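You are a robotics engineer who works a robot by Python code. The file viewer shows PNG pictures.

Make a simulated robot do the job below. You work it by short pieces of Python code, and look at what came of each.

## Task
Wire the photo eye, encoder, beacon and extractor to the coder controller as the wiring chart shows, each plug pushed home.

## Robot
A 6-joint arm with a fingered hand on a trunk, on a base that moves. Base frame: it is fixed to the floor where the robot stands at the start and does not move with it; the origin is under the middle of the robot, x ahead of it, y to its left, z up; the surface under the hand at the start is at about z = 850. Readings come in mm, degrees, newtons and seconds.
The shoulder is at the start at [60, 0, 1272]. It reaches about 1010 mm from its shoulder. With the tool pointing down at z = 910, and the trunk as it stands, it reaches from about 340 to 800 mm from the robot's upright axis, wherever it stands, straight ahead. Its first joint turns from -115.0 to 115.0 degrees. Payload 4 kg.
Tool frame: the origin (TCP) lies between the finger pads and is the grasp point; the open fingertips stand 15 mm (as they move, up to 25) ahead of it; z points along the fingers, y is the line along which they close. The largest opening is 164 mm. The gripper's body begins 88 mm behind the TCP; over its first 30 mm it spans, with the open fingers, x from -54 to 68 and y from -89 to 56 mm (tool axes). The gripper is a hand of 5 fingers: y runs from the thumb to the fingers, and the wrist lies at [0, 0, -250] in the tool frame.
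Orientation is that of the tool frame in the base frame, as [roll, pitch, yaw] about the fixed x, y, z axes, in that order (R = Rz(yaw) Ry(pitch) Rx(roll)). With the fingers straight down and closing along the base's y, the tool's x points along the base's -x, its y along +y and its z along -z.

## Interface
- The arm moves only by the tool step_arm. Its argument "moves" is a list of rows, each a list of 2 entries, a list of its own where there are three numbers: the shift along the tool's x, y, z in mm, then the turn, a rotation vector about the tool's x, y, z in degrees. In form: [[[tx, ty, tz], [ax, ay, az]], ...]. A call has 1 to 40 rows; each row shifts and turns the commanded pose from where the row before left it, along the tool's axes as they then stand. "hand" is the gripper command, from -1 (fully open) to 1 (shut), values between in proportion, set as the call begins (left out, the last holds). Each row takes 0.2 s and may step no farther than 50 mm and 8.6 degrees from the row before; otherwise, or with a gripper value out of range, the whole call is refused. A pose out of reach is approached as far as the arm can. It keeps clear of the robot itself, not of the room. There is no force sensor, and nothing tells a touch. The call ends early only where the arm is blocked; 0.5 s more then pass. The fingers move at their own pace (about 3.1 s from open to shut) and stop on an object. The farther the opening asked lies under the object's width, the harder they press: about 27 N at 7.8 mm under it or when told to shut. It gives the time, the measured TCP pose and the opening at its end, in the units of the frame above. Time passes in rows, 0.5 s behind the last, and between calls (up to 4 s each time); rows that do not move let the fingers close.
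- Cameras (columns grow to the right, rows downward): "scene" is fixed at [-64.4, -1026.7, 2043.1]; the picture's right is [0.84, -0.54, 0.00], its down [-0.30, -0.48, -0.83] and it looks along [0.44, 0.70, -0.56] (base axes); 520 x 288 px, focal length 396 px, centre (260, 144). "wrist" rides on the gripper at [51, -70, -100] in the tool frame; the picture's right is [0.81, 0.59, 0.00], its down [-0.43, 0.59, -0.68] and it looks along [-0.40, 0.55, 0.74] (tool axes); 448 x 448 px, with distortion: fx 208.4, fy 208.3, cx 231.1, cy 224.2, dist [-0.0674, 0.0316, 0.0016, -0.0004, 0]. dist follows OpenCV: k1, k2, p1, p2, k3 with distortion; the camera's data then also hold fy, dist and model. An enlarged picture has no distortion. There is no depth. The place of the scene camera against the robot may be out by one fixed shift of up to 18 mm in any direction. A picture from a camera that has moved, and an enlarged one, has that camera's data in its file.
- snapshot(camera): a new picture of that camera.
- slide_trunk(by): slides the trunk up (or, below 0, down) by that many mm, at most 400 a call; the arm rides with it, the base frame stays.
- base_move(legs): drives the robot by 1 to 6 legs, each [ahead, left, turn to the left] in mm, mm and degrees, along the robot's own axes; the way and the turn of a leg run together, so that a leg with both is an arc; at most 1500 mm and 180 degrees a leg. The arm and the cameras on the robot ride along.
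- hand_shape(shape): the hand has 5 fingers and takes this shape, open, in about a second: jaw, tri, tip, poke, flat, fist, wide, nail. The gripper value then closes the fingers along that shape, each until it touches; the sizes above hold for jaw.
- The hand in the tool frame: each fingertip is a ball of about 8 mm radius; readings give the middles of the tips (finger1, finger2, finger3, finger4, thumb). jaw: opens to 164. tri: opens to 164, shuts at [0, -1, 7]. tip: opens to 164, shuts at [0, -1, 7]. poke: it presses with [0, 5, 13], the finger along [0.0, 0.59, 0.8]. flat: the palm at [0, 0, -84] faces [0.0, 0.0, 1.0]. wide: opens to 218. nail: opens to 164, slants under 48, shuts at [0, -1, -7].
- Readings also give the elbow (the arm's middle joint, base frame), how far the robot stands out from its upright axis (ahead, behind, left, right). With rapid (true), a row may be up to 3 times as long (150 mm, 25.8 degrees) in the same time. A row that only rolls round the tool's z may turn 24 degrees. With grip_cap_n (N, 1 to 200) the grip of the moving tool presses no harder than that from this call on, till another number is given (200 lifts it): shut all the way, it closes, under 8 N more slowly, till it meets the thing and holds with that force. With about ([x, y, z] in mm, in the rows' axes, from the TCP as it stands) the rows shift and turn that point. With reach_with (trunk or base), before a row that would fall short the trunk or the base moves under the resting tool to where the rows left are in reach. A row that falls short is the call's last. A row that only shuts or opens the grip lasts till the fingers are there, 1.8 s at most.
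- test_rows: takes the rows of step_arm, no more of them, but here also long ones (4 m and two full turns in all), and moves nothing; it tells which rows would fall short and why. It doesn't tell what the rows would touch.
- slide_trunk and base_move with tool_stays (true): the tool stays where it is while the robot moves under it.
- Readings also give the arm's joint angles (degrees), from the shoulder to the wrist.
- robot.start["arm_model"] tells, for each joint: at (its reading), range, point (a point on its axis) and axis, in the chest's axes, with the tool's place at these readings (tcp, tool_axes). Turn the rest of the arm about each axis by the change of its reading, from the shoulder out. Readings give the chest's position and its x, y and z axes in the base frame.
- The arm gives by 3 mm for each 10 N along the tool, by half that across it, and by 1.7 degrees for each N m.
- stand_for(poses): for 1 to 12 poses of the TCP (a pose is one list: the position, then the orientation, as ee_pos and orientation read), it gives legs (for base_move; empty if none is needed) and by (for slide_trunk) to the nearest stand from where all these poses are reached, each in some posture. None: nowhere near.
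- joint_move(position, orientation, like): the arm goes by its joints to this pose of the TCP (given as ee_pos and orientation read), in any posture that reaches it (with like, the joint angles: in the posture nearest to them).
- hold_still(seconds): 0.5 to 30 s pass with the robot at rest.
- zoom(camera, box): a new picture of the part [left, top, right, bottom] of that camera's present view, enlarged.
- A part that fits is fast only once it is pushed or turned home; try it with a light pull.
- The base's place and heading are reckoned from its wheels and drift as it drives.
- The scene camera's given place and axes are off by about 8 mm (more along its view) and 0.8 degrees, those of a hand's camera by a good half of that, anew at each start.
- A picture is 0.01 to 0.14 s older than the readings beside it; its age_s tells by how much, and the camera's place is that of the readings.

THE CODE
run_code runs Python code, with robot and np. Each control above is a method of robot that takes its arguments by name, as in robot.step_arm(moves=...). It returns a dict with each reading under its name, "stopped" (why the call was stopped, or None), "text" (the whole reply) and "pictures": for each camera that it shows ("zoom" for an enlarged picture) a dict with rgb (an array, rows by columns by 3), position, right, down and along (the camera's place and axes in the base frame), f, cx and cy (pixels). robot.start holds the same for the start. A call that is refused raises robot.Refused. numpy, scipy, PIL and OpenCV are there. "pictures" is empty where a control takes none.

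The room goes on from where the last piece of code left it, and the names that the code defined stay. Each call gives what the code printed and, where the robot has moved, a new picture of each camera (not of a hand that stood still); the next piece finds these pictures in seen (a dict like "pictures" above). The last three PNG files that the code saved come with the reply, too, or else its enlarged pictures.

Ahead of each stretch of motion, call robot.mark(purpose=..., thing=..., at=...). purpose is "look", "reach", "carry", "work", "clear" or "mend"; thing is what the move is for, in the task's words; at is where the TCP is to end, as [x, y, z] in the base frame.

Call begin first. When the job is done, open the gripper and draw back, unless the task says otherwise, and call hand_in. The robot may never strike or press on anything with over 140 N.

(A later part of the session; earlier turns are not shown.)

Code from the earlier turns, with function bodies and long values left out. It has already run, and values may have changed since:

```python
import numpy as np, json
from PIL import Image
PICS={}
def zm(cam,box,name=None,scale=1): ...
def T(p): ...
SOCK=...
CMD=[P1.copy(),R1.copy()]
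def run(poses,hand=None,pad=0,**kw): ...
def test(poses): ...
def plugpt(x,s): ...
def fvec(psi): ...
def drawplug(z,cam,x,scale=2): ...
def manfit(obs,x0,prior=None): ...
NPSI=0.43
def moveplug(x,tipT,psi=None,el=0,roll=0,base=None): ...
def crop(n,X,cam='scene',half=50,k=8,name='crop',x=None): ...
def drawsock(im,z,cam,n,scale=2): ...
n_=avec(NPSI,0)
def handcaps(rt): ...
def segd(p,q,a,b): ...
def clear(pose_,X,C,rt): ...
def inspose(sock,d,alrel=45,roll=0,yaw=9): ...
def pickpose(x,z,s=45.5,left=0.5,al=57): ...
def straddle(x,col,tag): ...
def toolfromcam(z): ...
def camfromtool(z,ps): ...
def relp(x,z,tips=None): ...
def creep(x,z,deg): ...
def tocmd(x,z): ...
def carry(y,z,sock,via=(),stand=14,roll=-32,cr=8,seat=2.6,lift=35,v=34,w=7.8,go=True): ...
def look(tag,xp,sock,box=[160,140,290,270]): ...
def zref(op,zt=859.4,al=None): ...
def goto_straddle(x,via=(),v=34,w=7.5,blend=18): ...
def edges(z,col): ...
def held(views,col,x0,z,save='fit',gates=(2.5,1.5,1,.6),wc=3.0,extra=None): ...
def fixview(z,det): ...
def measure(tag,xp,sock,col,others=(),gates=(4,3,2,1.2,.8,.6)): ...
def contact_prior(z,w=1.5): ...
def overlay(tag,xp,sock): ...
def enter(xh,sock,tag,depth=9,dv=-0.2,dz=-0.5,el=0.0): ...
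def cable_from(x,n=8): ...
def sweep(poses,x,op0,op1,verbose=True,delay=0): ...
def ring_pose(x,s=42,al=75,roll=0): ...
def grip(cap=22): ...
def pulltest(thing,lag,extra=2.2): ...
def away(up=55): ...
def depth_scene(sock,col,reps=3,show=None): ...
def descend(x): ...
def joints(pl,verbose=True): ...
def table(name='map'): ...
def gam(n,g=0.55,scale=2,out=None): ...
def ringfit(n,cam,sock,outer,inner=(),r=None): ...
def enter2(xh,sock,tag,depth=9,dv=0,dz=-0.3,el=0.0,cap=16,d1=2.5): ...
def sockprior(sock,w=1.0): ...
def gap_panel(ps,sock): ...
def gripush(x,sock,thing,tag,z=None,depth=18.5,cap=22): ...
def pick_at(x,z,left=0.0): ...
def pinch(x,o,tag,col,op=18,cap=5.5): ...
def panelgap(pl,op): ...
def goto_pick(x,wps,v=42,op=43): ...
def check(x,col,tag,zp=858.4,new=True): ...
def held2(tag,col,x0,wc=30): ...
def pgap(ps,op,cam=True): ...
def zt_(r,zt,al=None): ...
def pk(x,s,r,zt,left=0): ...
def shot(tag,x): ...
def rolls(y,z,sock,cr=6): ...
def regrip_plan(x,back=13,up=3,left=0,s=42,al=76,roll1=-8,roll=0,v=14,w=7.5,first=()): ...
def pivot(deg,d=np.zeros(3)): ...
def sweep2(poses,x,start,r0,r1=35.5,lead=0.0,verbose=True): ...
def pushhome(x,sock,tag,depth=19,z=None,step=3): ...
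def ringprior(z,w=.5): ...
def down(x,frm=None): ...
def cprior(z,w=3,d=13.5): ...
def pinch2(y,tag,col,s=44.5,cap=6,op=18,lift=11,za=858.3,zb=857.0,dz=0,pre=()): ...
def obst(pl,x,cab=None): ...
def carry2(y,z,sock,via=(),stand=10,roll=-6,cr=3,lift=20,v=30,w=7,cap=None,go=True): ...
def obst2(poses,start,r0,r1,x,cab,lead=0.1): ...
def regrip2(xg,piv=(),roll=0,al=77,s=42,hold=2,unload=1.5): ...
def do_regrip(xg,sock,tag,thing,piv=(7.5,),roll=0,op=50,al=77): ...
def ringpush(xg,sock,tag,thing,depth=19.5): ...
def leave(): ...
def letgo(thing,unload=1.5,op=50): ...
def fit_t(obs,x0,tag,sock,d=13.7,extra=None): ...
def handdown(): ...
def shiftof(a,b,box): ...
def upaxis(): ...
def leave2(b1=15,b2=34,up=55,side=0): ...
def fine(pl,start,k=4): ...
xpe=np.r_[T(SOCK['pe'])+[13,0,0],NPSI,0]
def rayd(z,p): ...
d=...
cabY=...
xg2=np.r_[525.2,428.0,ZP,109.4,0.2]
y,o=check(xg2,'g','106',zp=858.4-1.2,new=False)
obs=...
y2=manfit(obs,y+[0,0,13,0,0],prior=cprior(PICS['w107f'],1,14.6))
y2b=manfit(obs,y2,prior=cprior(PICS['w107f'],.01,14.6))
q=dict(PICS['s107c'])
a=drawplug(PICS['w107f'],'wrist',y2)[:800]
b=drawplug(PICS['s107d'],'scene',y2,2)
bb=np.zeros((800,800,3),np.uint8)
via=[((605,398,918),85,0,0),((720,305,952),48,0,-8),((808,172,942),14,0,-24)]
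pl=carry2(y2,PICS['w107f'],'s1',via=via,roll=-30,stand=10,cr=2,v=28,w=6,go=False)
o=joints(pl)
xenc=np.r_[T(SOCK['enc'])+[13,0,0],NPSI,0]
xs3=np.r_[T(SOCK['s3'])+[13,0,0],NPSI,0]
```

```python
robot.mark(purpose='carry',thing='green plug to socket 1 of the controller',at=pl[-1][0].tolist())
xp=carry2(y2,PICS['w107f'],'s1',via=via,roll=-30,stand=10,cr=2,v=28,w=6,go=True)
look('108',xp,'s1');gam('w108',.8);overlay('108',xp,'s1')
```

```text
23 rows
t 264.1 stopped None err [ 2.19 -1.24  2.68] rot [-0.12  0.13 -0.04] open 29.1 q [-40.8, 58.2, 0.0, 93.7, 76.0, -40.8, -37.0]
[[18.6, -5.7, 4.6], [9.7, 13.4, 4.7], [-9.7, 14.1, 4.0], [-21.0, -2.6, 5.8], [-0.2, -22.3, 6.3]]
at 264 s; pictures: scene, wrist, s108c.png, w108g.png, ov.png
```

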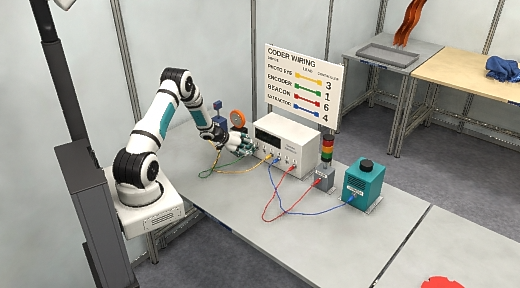

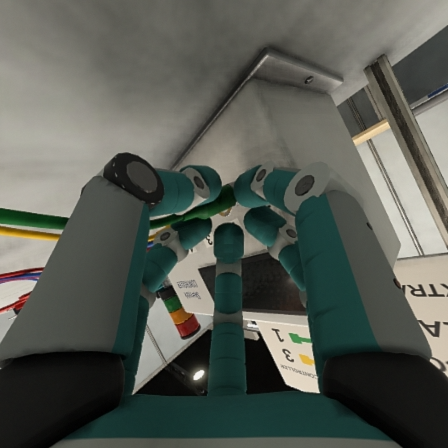

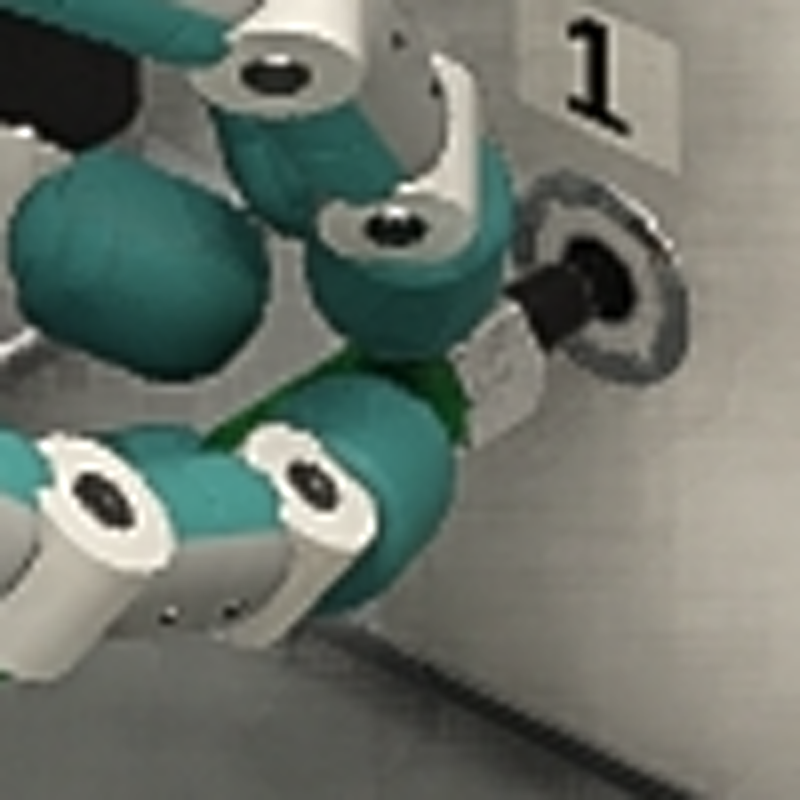

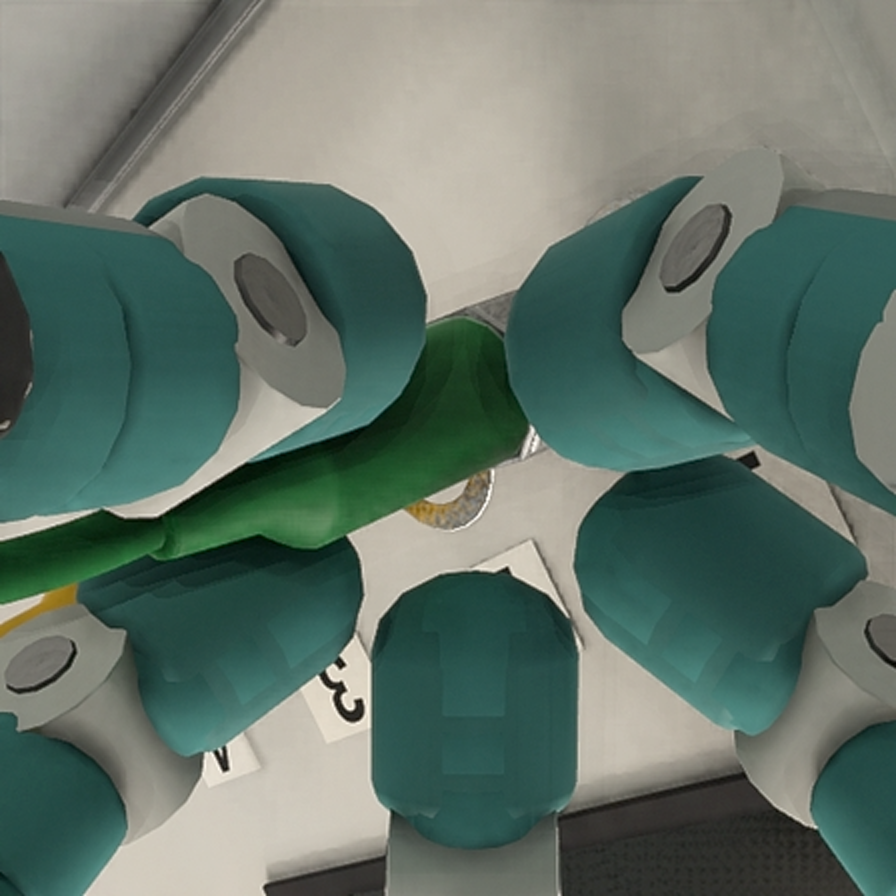

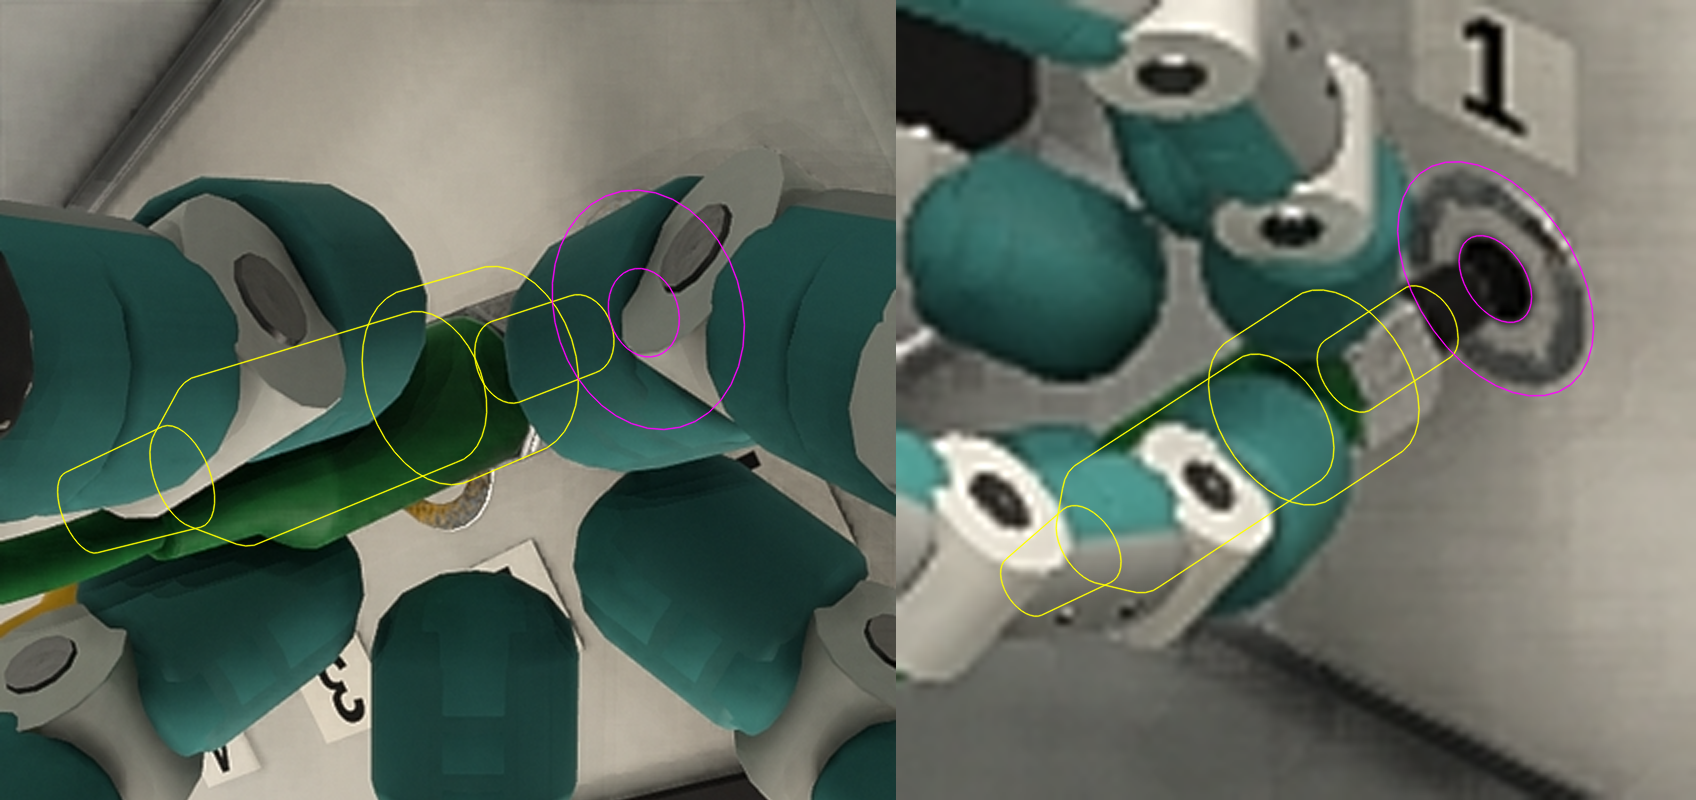

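```python
uv=ringfit('w108','wrist','s2',[(405,510),(425,524),(450,530),(470,526),(486,508),(493,485),(491,470)],[(424,500),(445,503),(460,496),(468,480)],r=(12.5,8.45))
PICS['w108f']=fixview(PICS['w108'],{'s2':(PICS['w108'],uv)})
P,R=toolfromcam(PICS['w108f']);print('actual-cmd',T(P-CMD[0]))
crop('s108',plugpt(xp,4),half=25,k=16,name='s108d');gam('s108d',.6)
z2=zm('wrist',[225,150,275,200],'w108z',2);gam('w108z',.9)
```

```text
w108 ring off [ 2.16 -0.43] r [12.42  8.47] rms 0.19
view fix [-1.32 -0.16  0.25] [-0.06 -0.08 -0.08] res 0.3553678483457243
actual-cmd [ 2.06 -0.61  1.4 ]
at 264 s; pictures: s108dg.png, w108z.png, w108zg.png
```

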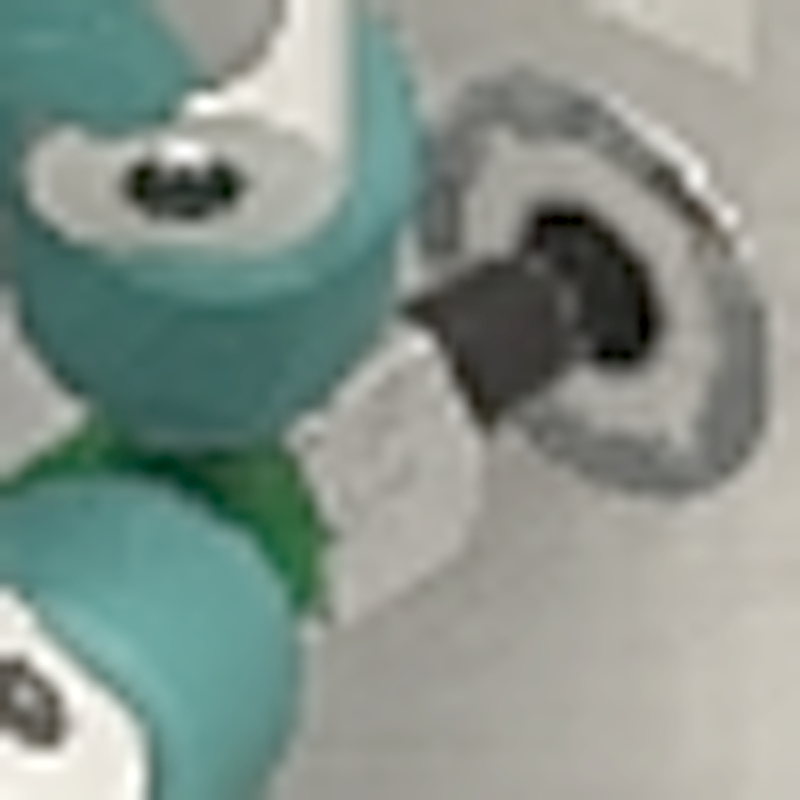

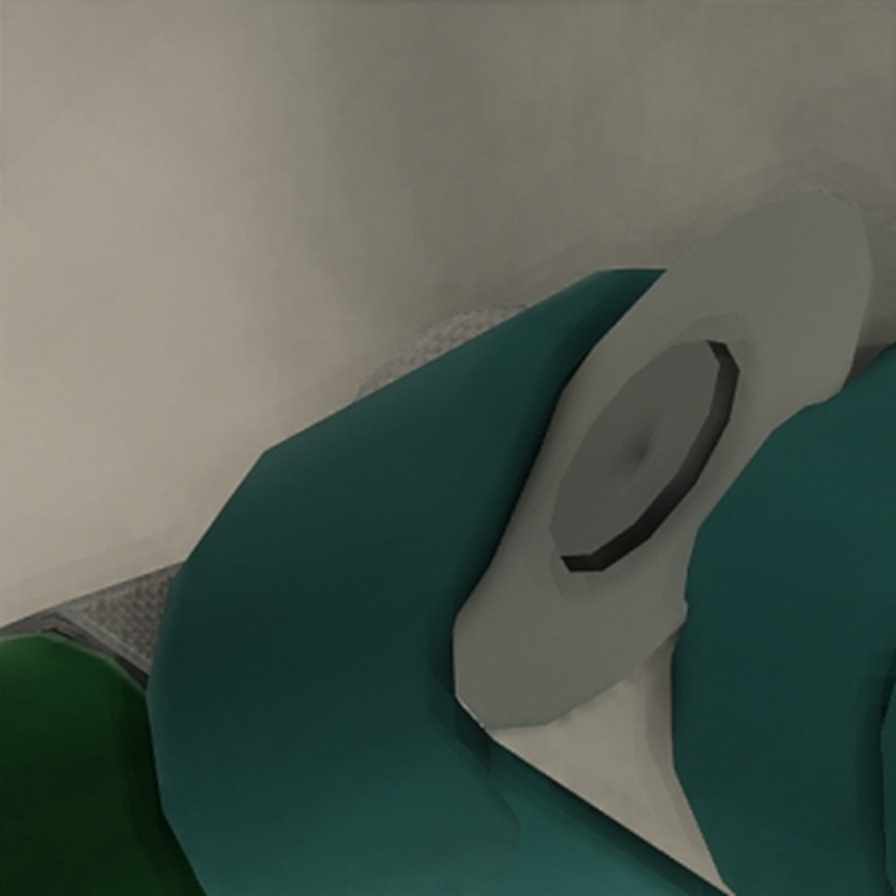

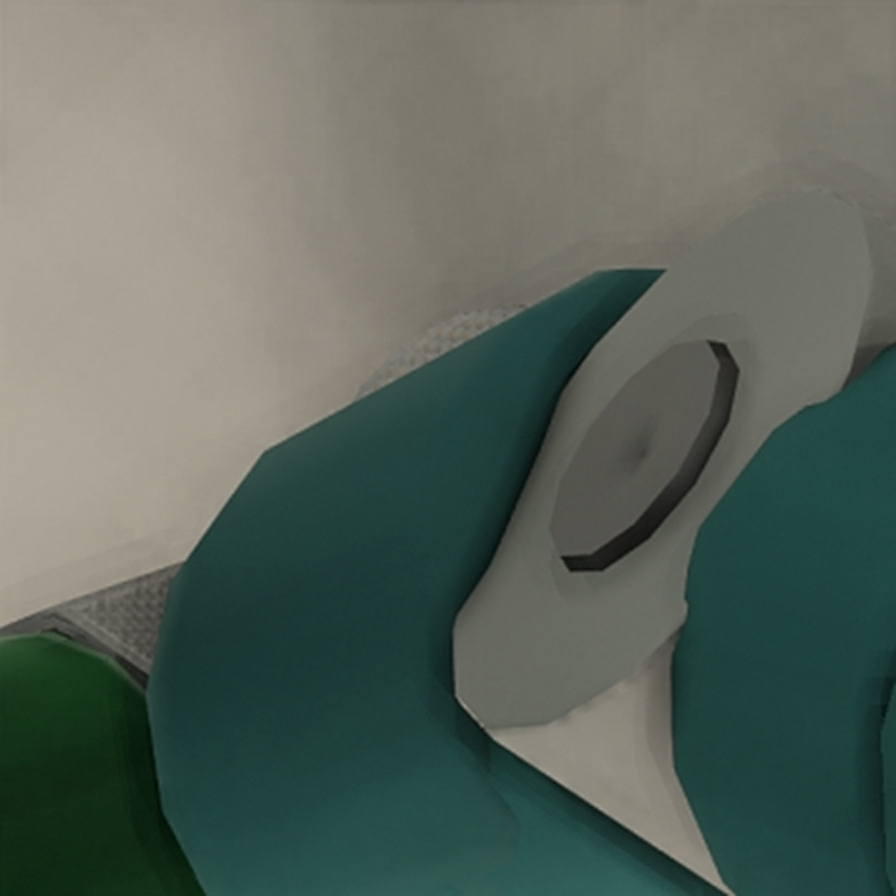

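```python
uv1=ringfit('w108z','wrist','s1',[(357,396),(372,372),(395,350),(430,327),(470,310),(500,305),(526,305)],r=(12.5,8.45))
PICS['w108f']=fixview(PICS['w108'],{'s2':(PICS['w108'],uv),'s1':(PICS['w108z'],uv1)})
P,R=toolfromcam(PICS['w108f']);print('actual-cmd',T(P-CMD[0]))
obs=[('w108f','wrist',{'rear':[(165,520),(168,540),(163,559)],'tail':[(190,554),(225,545),(258,537)],'body':[(285,544),(315,549),(380,521),(440,492),(505,461),(430,326)],'front':[(465,317),(488,325),(503,340),(526,428),(520,448)]}),
     ('s108d','scene',{'pin':[(430,292),(470,266),(505,255),(535,264),(562,290),(578,325),(574,366),(540,395),(505,418)],'body':[(30,467),(80,430)],'front':[(295,455),(315,495),(328,545),(324,595)]})]
xh=fit_t(obs,xp+[4,0,1.5,0,0],'108','s1',d=14.4)
overlay('108',xh,'s1')
Image.fromarray(drawsock(drawplug(PICS['s108d'],'scene',xh,2),PICS['s108d'],'scene','s1')).save('ov2.png')
xs=manfit(obs,xh,prior=cprior(PICS['w108f'],0.01,14.0));print((xs-np.r_[T(SOCK['s1']),0,0]).round(2));relp(xs,PICS['w108f'])
```

```text
w108z ring off [ 1.81 -0.17] r [12.5  8.5] rms 0.03
view fix [-1.29 -0.38  0.15] [-0.08 -0.07 -0.07] res 0.8117889572697495
actual-cmd [ 2.1  -0.81  1.32]
t 1.0 rms 0.93 offset [-6.04 -0.65  1.58  0.95 -1.17]
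f1(30.9,24.6,5.4) f2(24.8,12.0,21.2) f3(33.8,-5.1,22.8) f4(46.4,-11.9,8.5) th(46.9,11.1,-8.6)
plug [849.02 109.34 921.78   1.    -1.16] rms 0.82 sd [0.18 0.24 0.15 0.48 0.2 ]
[-6.03 -0.61  1.6   1.   -1.16]
f1(30.9,24.6,5.4) f2(24.8,12.0,21.2) f3(33.8,-5.1,22.7) f4(46.4,-11.9,8.5) th(47.0,11.1,-8.6)
at 264 s; pictures: ov.png, ov2.png
```

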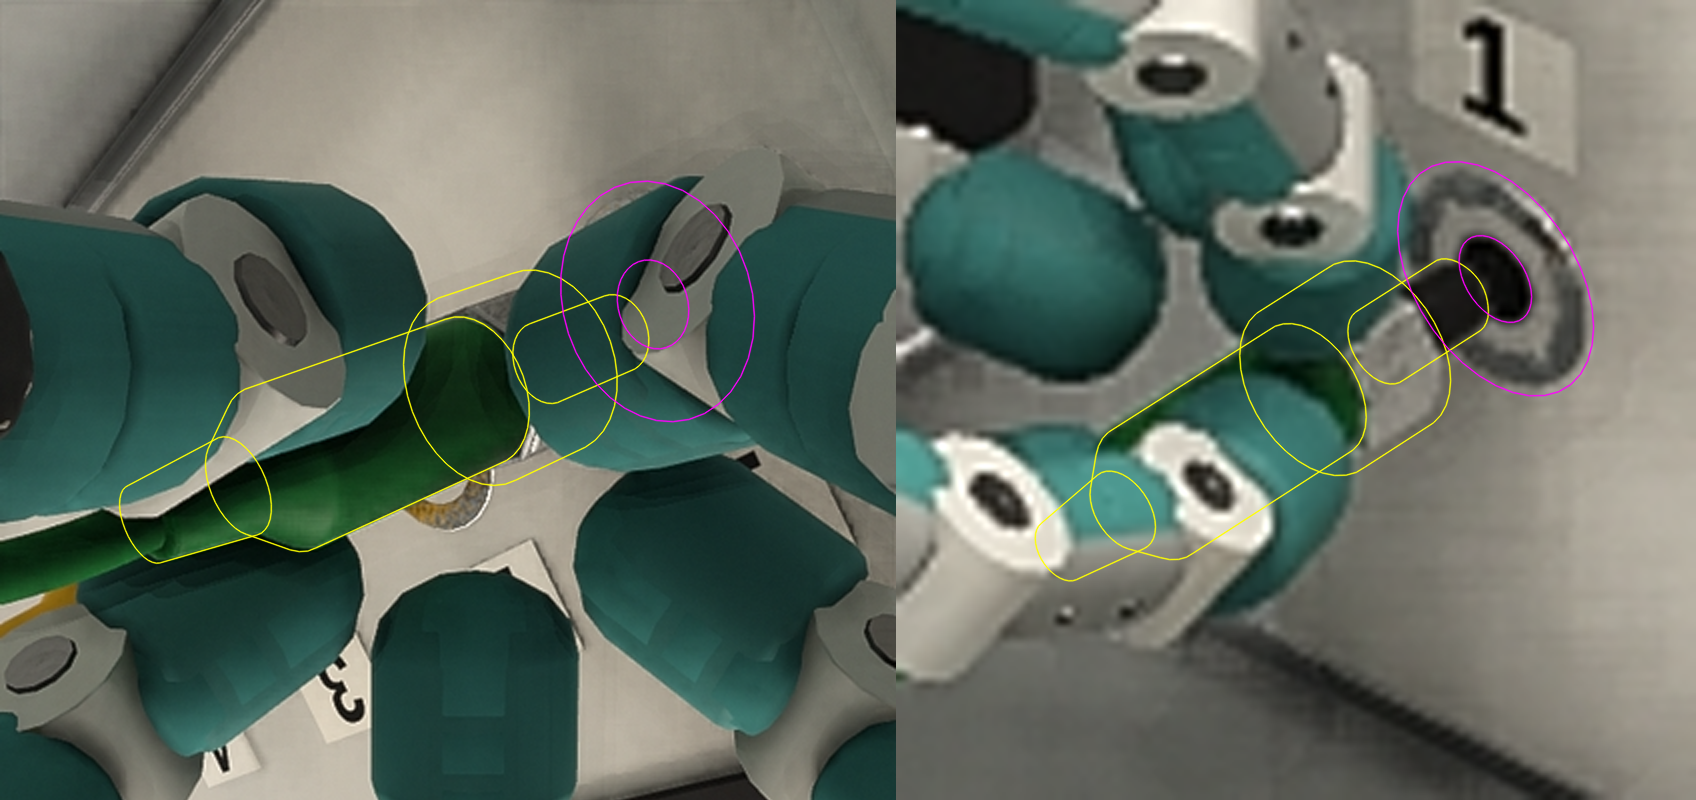

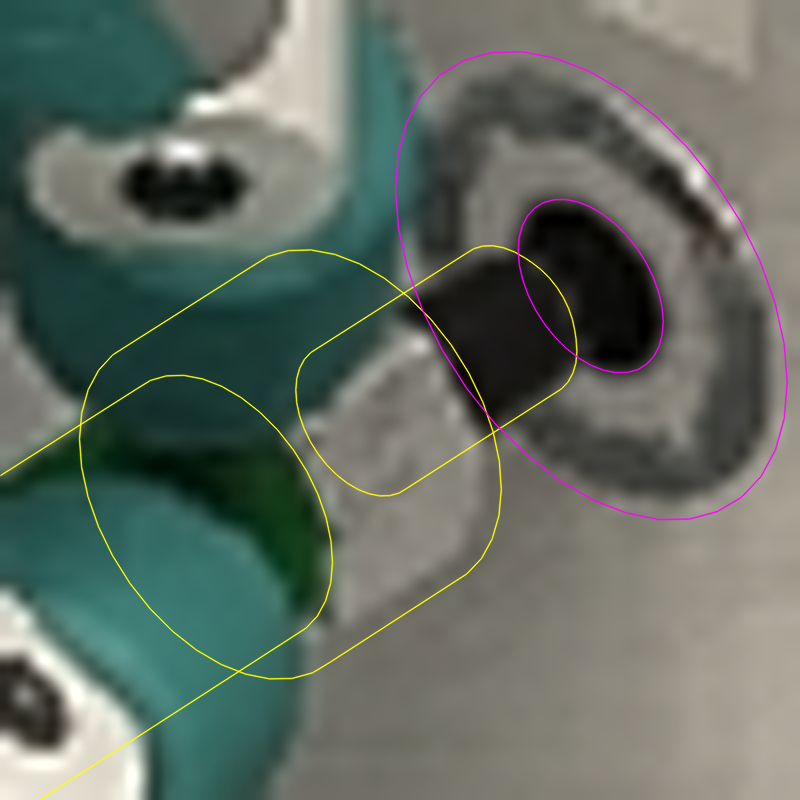

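```python
sk=T(SOCK['s1']);XH=xh.copy()
pl=[moveplug(XH,sk+[d_,0,dz_],el=e_) for d_,dz_,e_ in((-4.5,0.2,-.3),(-2.8,-0.1,0),(-0.8,-0.1,0),(1.6,-0.1,0),(4,-0.1,0))]
g=gap_panel(pl[-1],'s1');print(g-2.1);assert g.min()-2.1>2.5
robot.mark(purpose='work',thing='green plug into socket 1',at=pl[-1][0].tolist())
off108=toolfromcam(PICS['w108f'])[0]-CMD[0]
r=run(pl);print(r['fingertips'])
xp=np.r_[sk+[4,0,0],NPSI,0];look('109',xp,'s1')
PICS['w109f']=camfromtool(PICS['w109'],(CMD[0]+off108,CMD[1]))
gam('w109',.8);overlay('109',xp,'s1')
crop('s109',plugpt(xp,12),half=25,k=16,name='s109d')
Image.fromarray(drawsock(drawplug(PICS['s109d'],'scene',xp,2),PICS['s109d'],'scene','s1')).save('ov2.png')
import shutil;shutil.copy('w109g.png','w109h.png');shutil.copy('ov.png','ov1.png')
```

```text
[17.2  9.  19.5 34.7 34. ]
t 265.3 stopped None err [ 1.75 -0.67  1.03] rot [-0.26  0.11 -0.39] open 29.6 q [-40.8, 59.9, 0.0, 91.2, 76.6, -41.7, -37.2]
[[17.5, -6.0, 5.3], [10.2, 14.6, 4.9], [-9.7, 14.1, 4.0], [-21.0, -2.6, 5.8], [-0.2, -22.3, 6.3]]
at 265 s; pictures: scene, wrist, ov2.png, w109h.png, ov1.png
```

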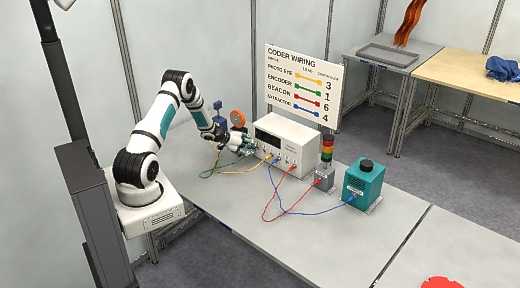

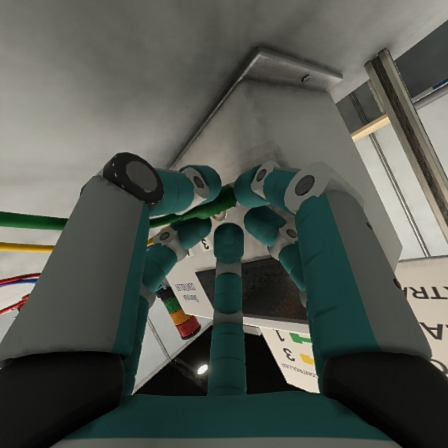

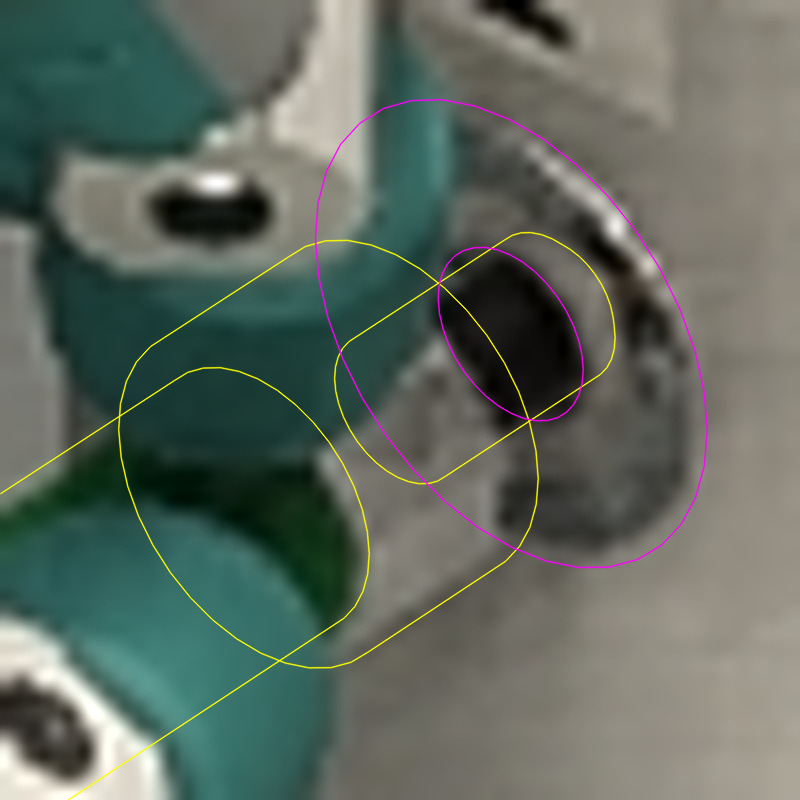

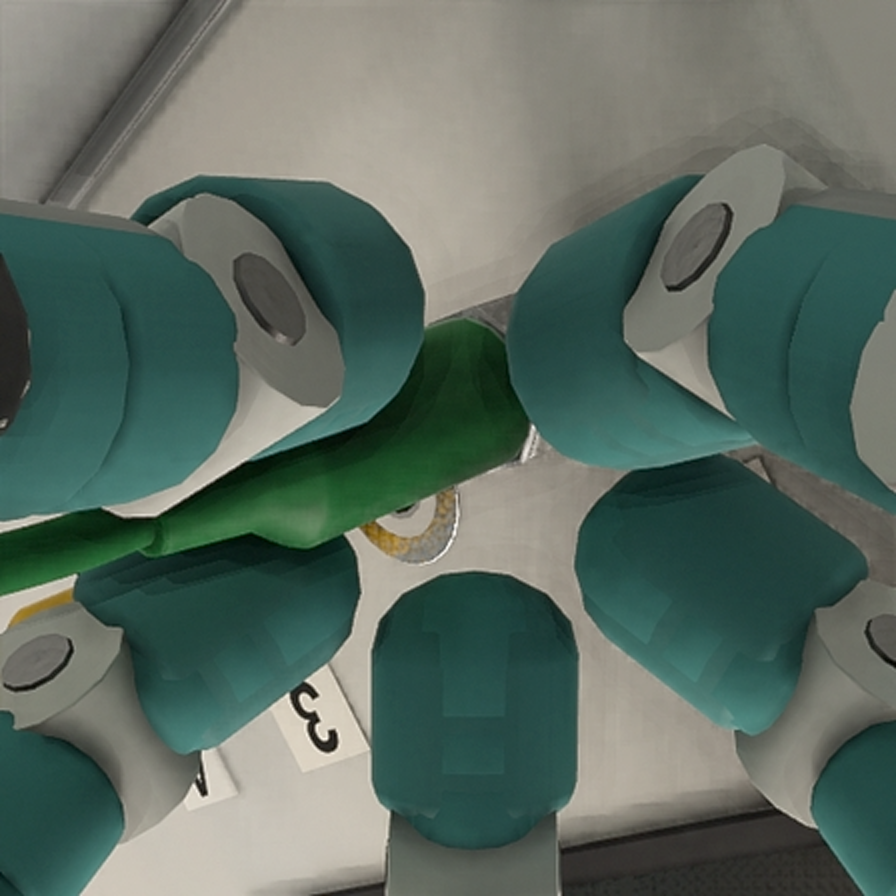

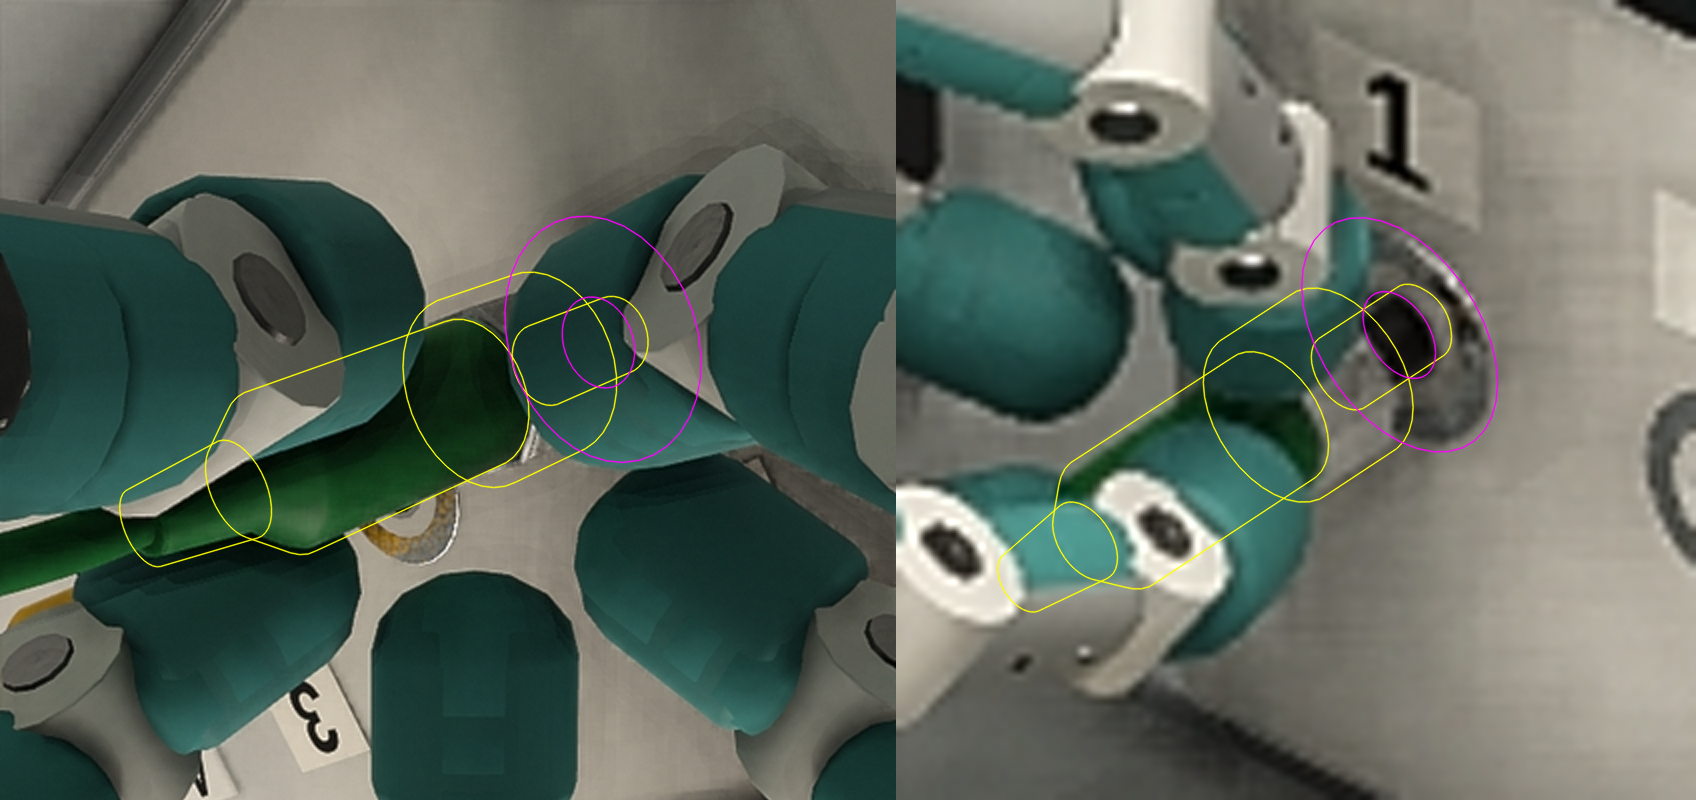

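```python
hd=handdown();pl=[pivot(a,f*n_+dz*hd) for a,f,dz in((5,1.4,.9),(10,3.5,1.8),(15,5.8,2.4))]
print([gap_panel(p,'s1').min()-2.1 for p in pl]);print(obst(pl,xenc),obst(pl,xs3))
r=run(pl,grip_cap_n=15);print(r['fingertips'])
xp=np.r_[sk+[6.5,0,0],NPSI,0];look('110',xp,'s1');PICS['w110f']=fixview(PICS['w110'],{});gam('w110',.8);overlay('110',xp,'s1')
```

```text
[np.float64(10.9), np.float64(11.200000000000001), np.float64(11.4)]
[[63. 65. 66.]
 [38. 41. 44.]] [[61. 58. 56.]
 [62. 59. 54.]]
t 266.4 stopped None err [ 1.36 -0.98  1.1 ] rot [-0.27  0.14 -0.24] open 26.7 q [-39.3, 62.1, 0.0, 97.7, 47.9, -51.0, -12.7]
[[7.7, -4.9, 0.1], [6.2, 8.1, 0.8], [-5.7, 8.4, 0.3], [-16.0, 1.3, 3.5], [0.1, -16.9, 4.0]]
view fix [ 0.   -0.09  0.2 ] [0. 0. 0.] res 0
at 266 s; pictures: scene, wrist, s110c.png, w110g.png, ov.png
```

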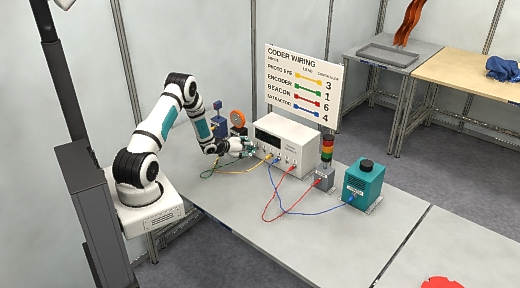

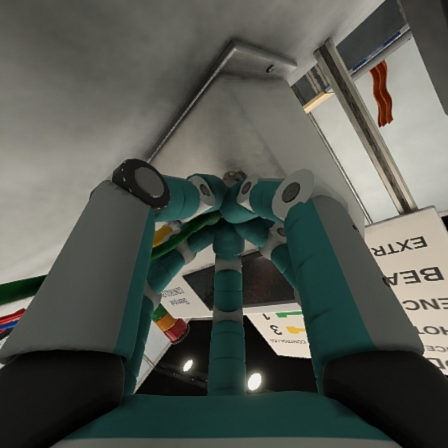

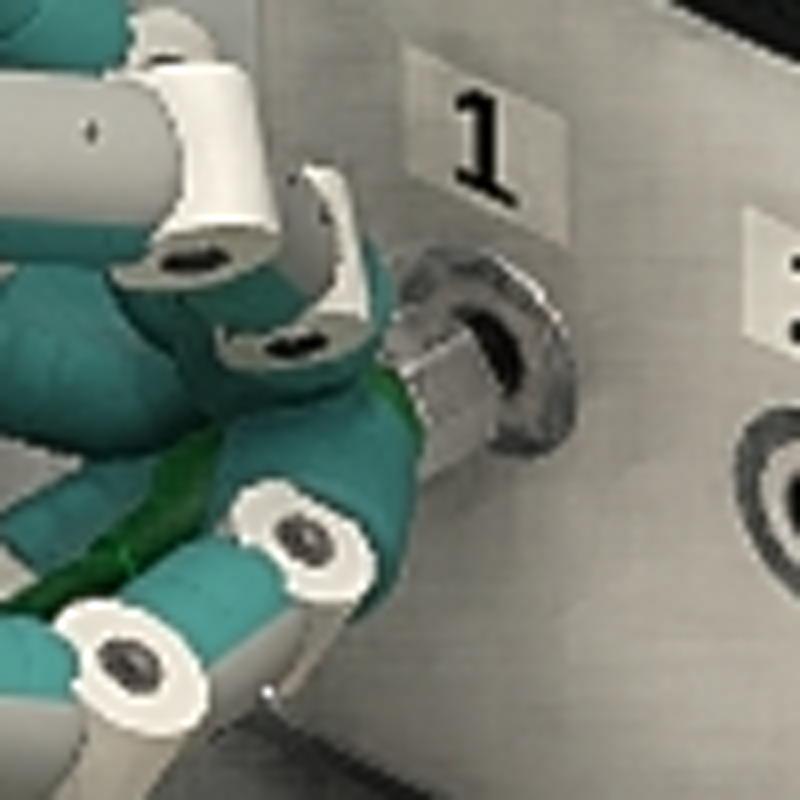

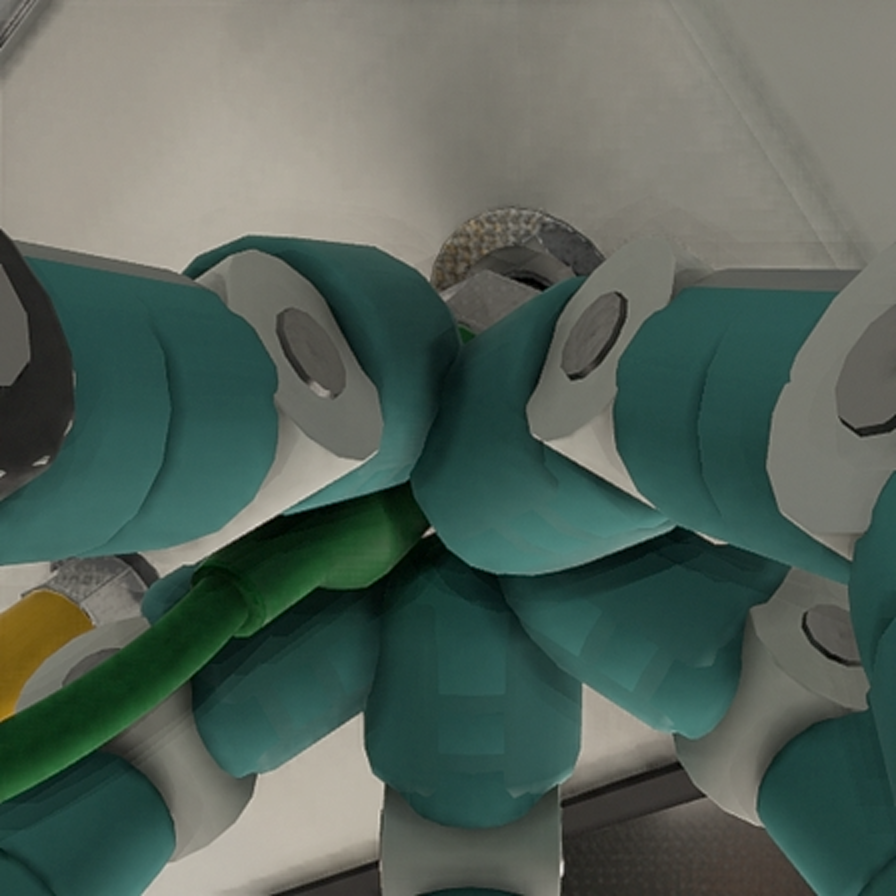

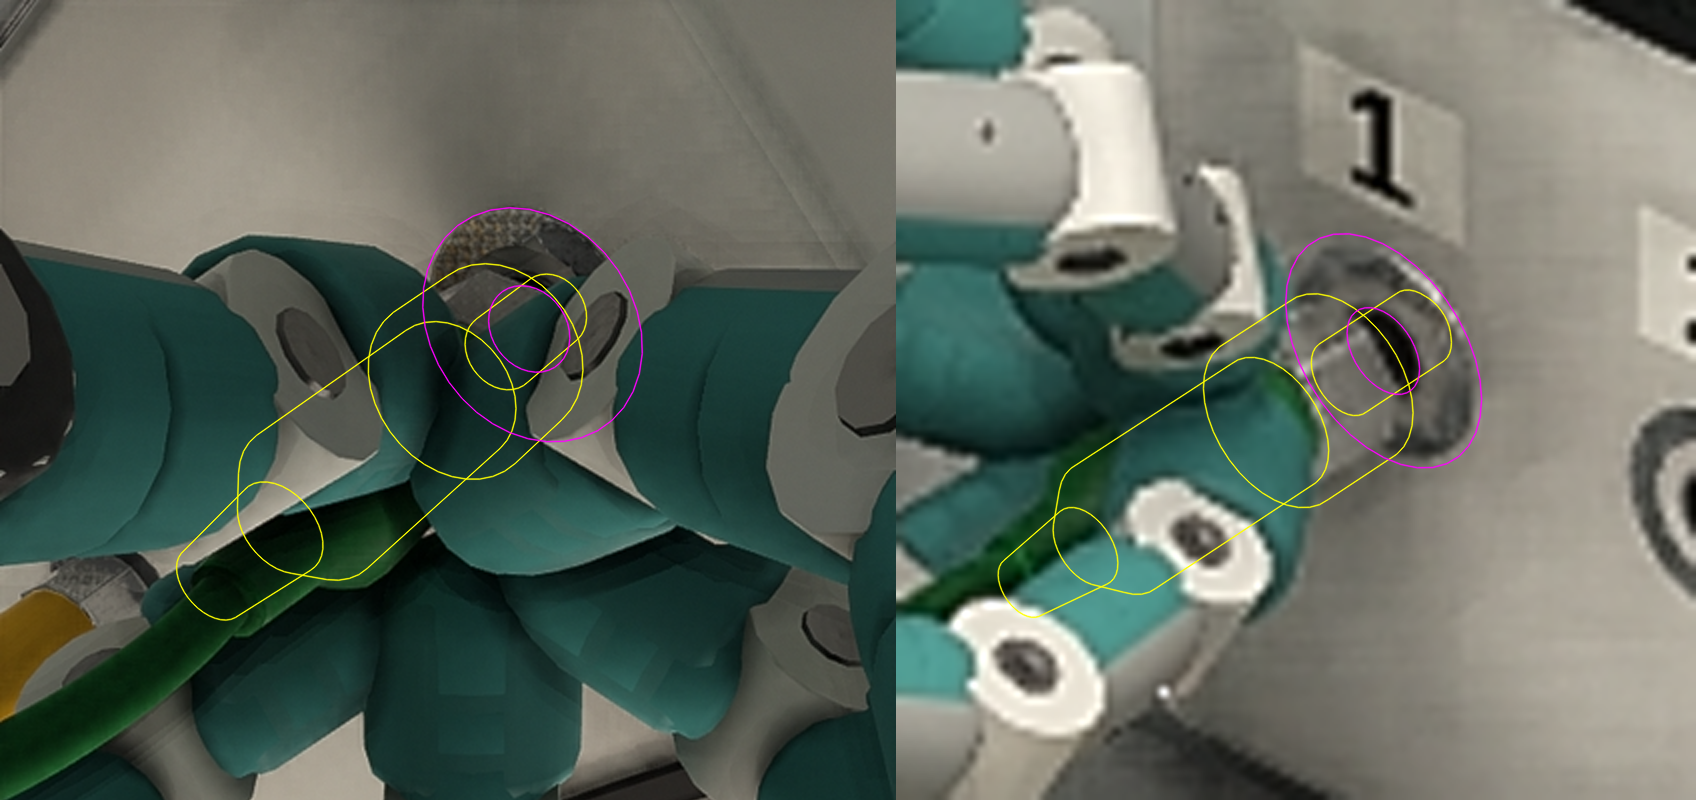

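```python
xg=np.r_[sk+[5.7,0.5,-0.4],0,2.5]
p1,p2=regrip2(xg,piv=(6,),roll=-4,hold=0);o=sweep2(p2,xg+[.8,-.5,.6,0,-3],p1[-1],[33]*5,r1=33);joints(p2)
print(obst2(p2,p1[-1],[33]*5,33,xs3,cable_from(xs3),lead=5),obst2(p2,p1[-1],[33]*5,33,xenc,cable_from(xenc),lead=5))
assert o.min()>2
do_regrip(xg,'s1','111','green plug in socket 1',piv=(6,),roll=-4)
```

```text
[[ 5  5  6  6  8 10 11 13 14 13 13 12]
 [12 12 13 14 16 16 17 17 17 16 16 16]
 [15 15 16 16 17 18 19 20 21 22 22 23]
 [25 25 23 22 21 20 19 18 17 16 16 16]]
[[-38 -37 -35 -34 -33 -33]
 [ 64  65  66  67  68  68]
 [100 100 101 101 101 101]
 [ 36  32  27  23  20  18]
 [-57 -58 -61 -64 -66 -67]
 [ -2   4  13  21  26  28]
 [  0   0   0   0   0   0]]
[[49 50 51 44 39 37]
 [43 41 40 40 41 38]] [[67 70 74 79 83 85]
 [50 51 53 55 57 58]]
t 267.2 stopped None err [ 2.86 -0.54  1.04] rot [ 0.04  0.23 -0.25] open 27.5 q [-38.2, 63.4, 0.0, 99.9, 38.4, -56.5, -5.5]
t 268.1 stopped None err [-0.03  0.62  2.14] rot [-0.06  0.22 -0.25] open 50.0 q [-38.2, 63.3, 0.0, 100.0, 38.5, -56.4, -5.5]
[[30.7, -9.6, 6.7], [18.8, 26.6, 6.9], [-19.1, 26.7, 5.8], [-32.3, -10.2, 6.7], [-0.2, -32.6, 6.1]]
t 269.6 stopped None err [ 0.68 -0.15  1.68] rot [-0.08 -0.08 -0.02] open 50.1 q [-33.0, 67.8, 0.0, 101.6, 18.7, -67.2, 28.4]
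[[30.7, -9.6, 6.7], [18.8, 26.6, 6.9], [-19.3, 27.1, 5.9], [-31.4, -11.1, 7.0], [-0.2, -32.6, 6.1]]
at 270 s; pictures: scene, wrist, s111.png, s111c.png, ov.png
```

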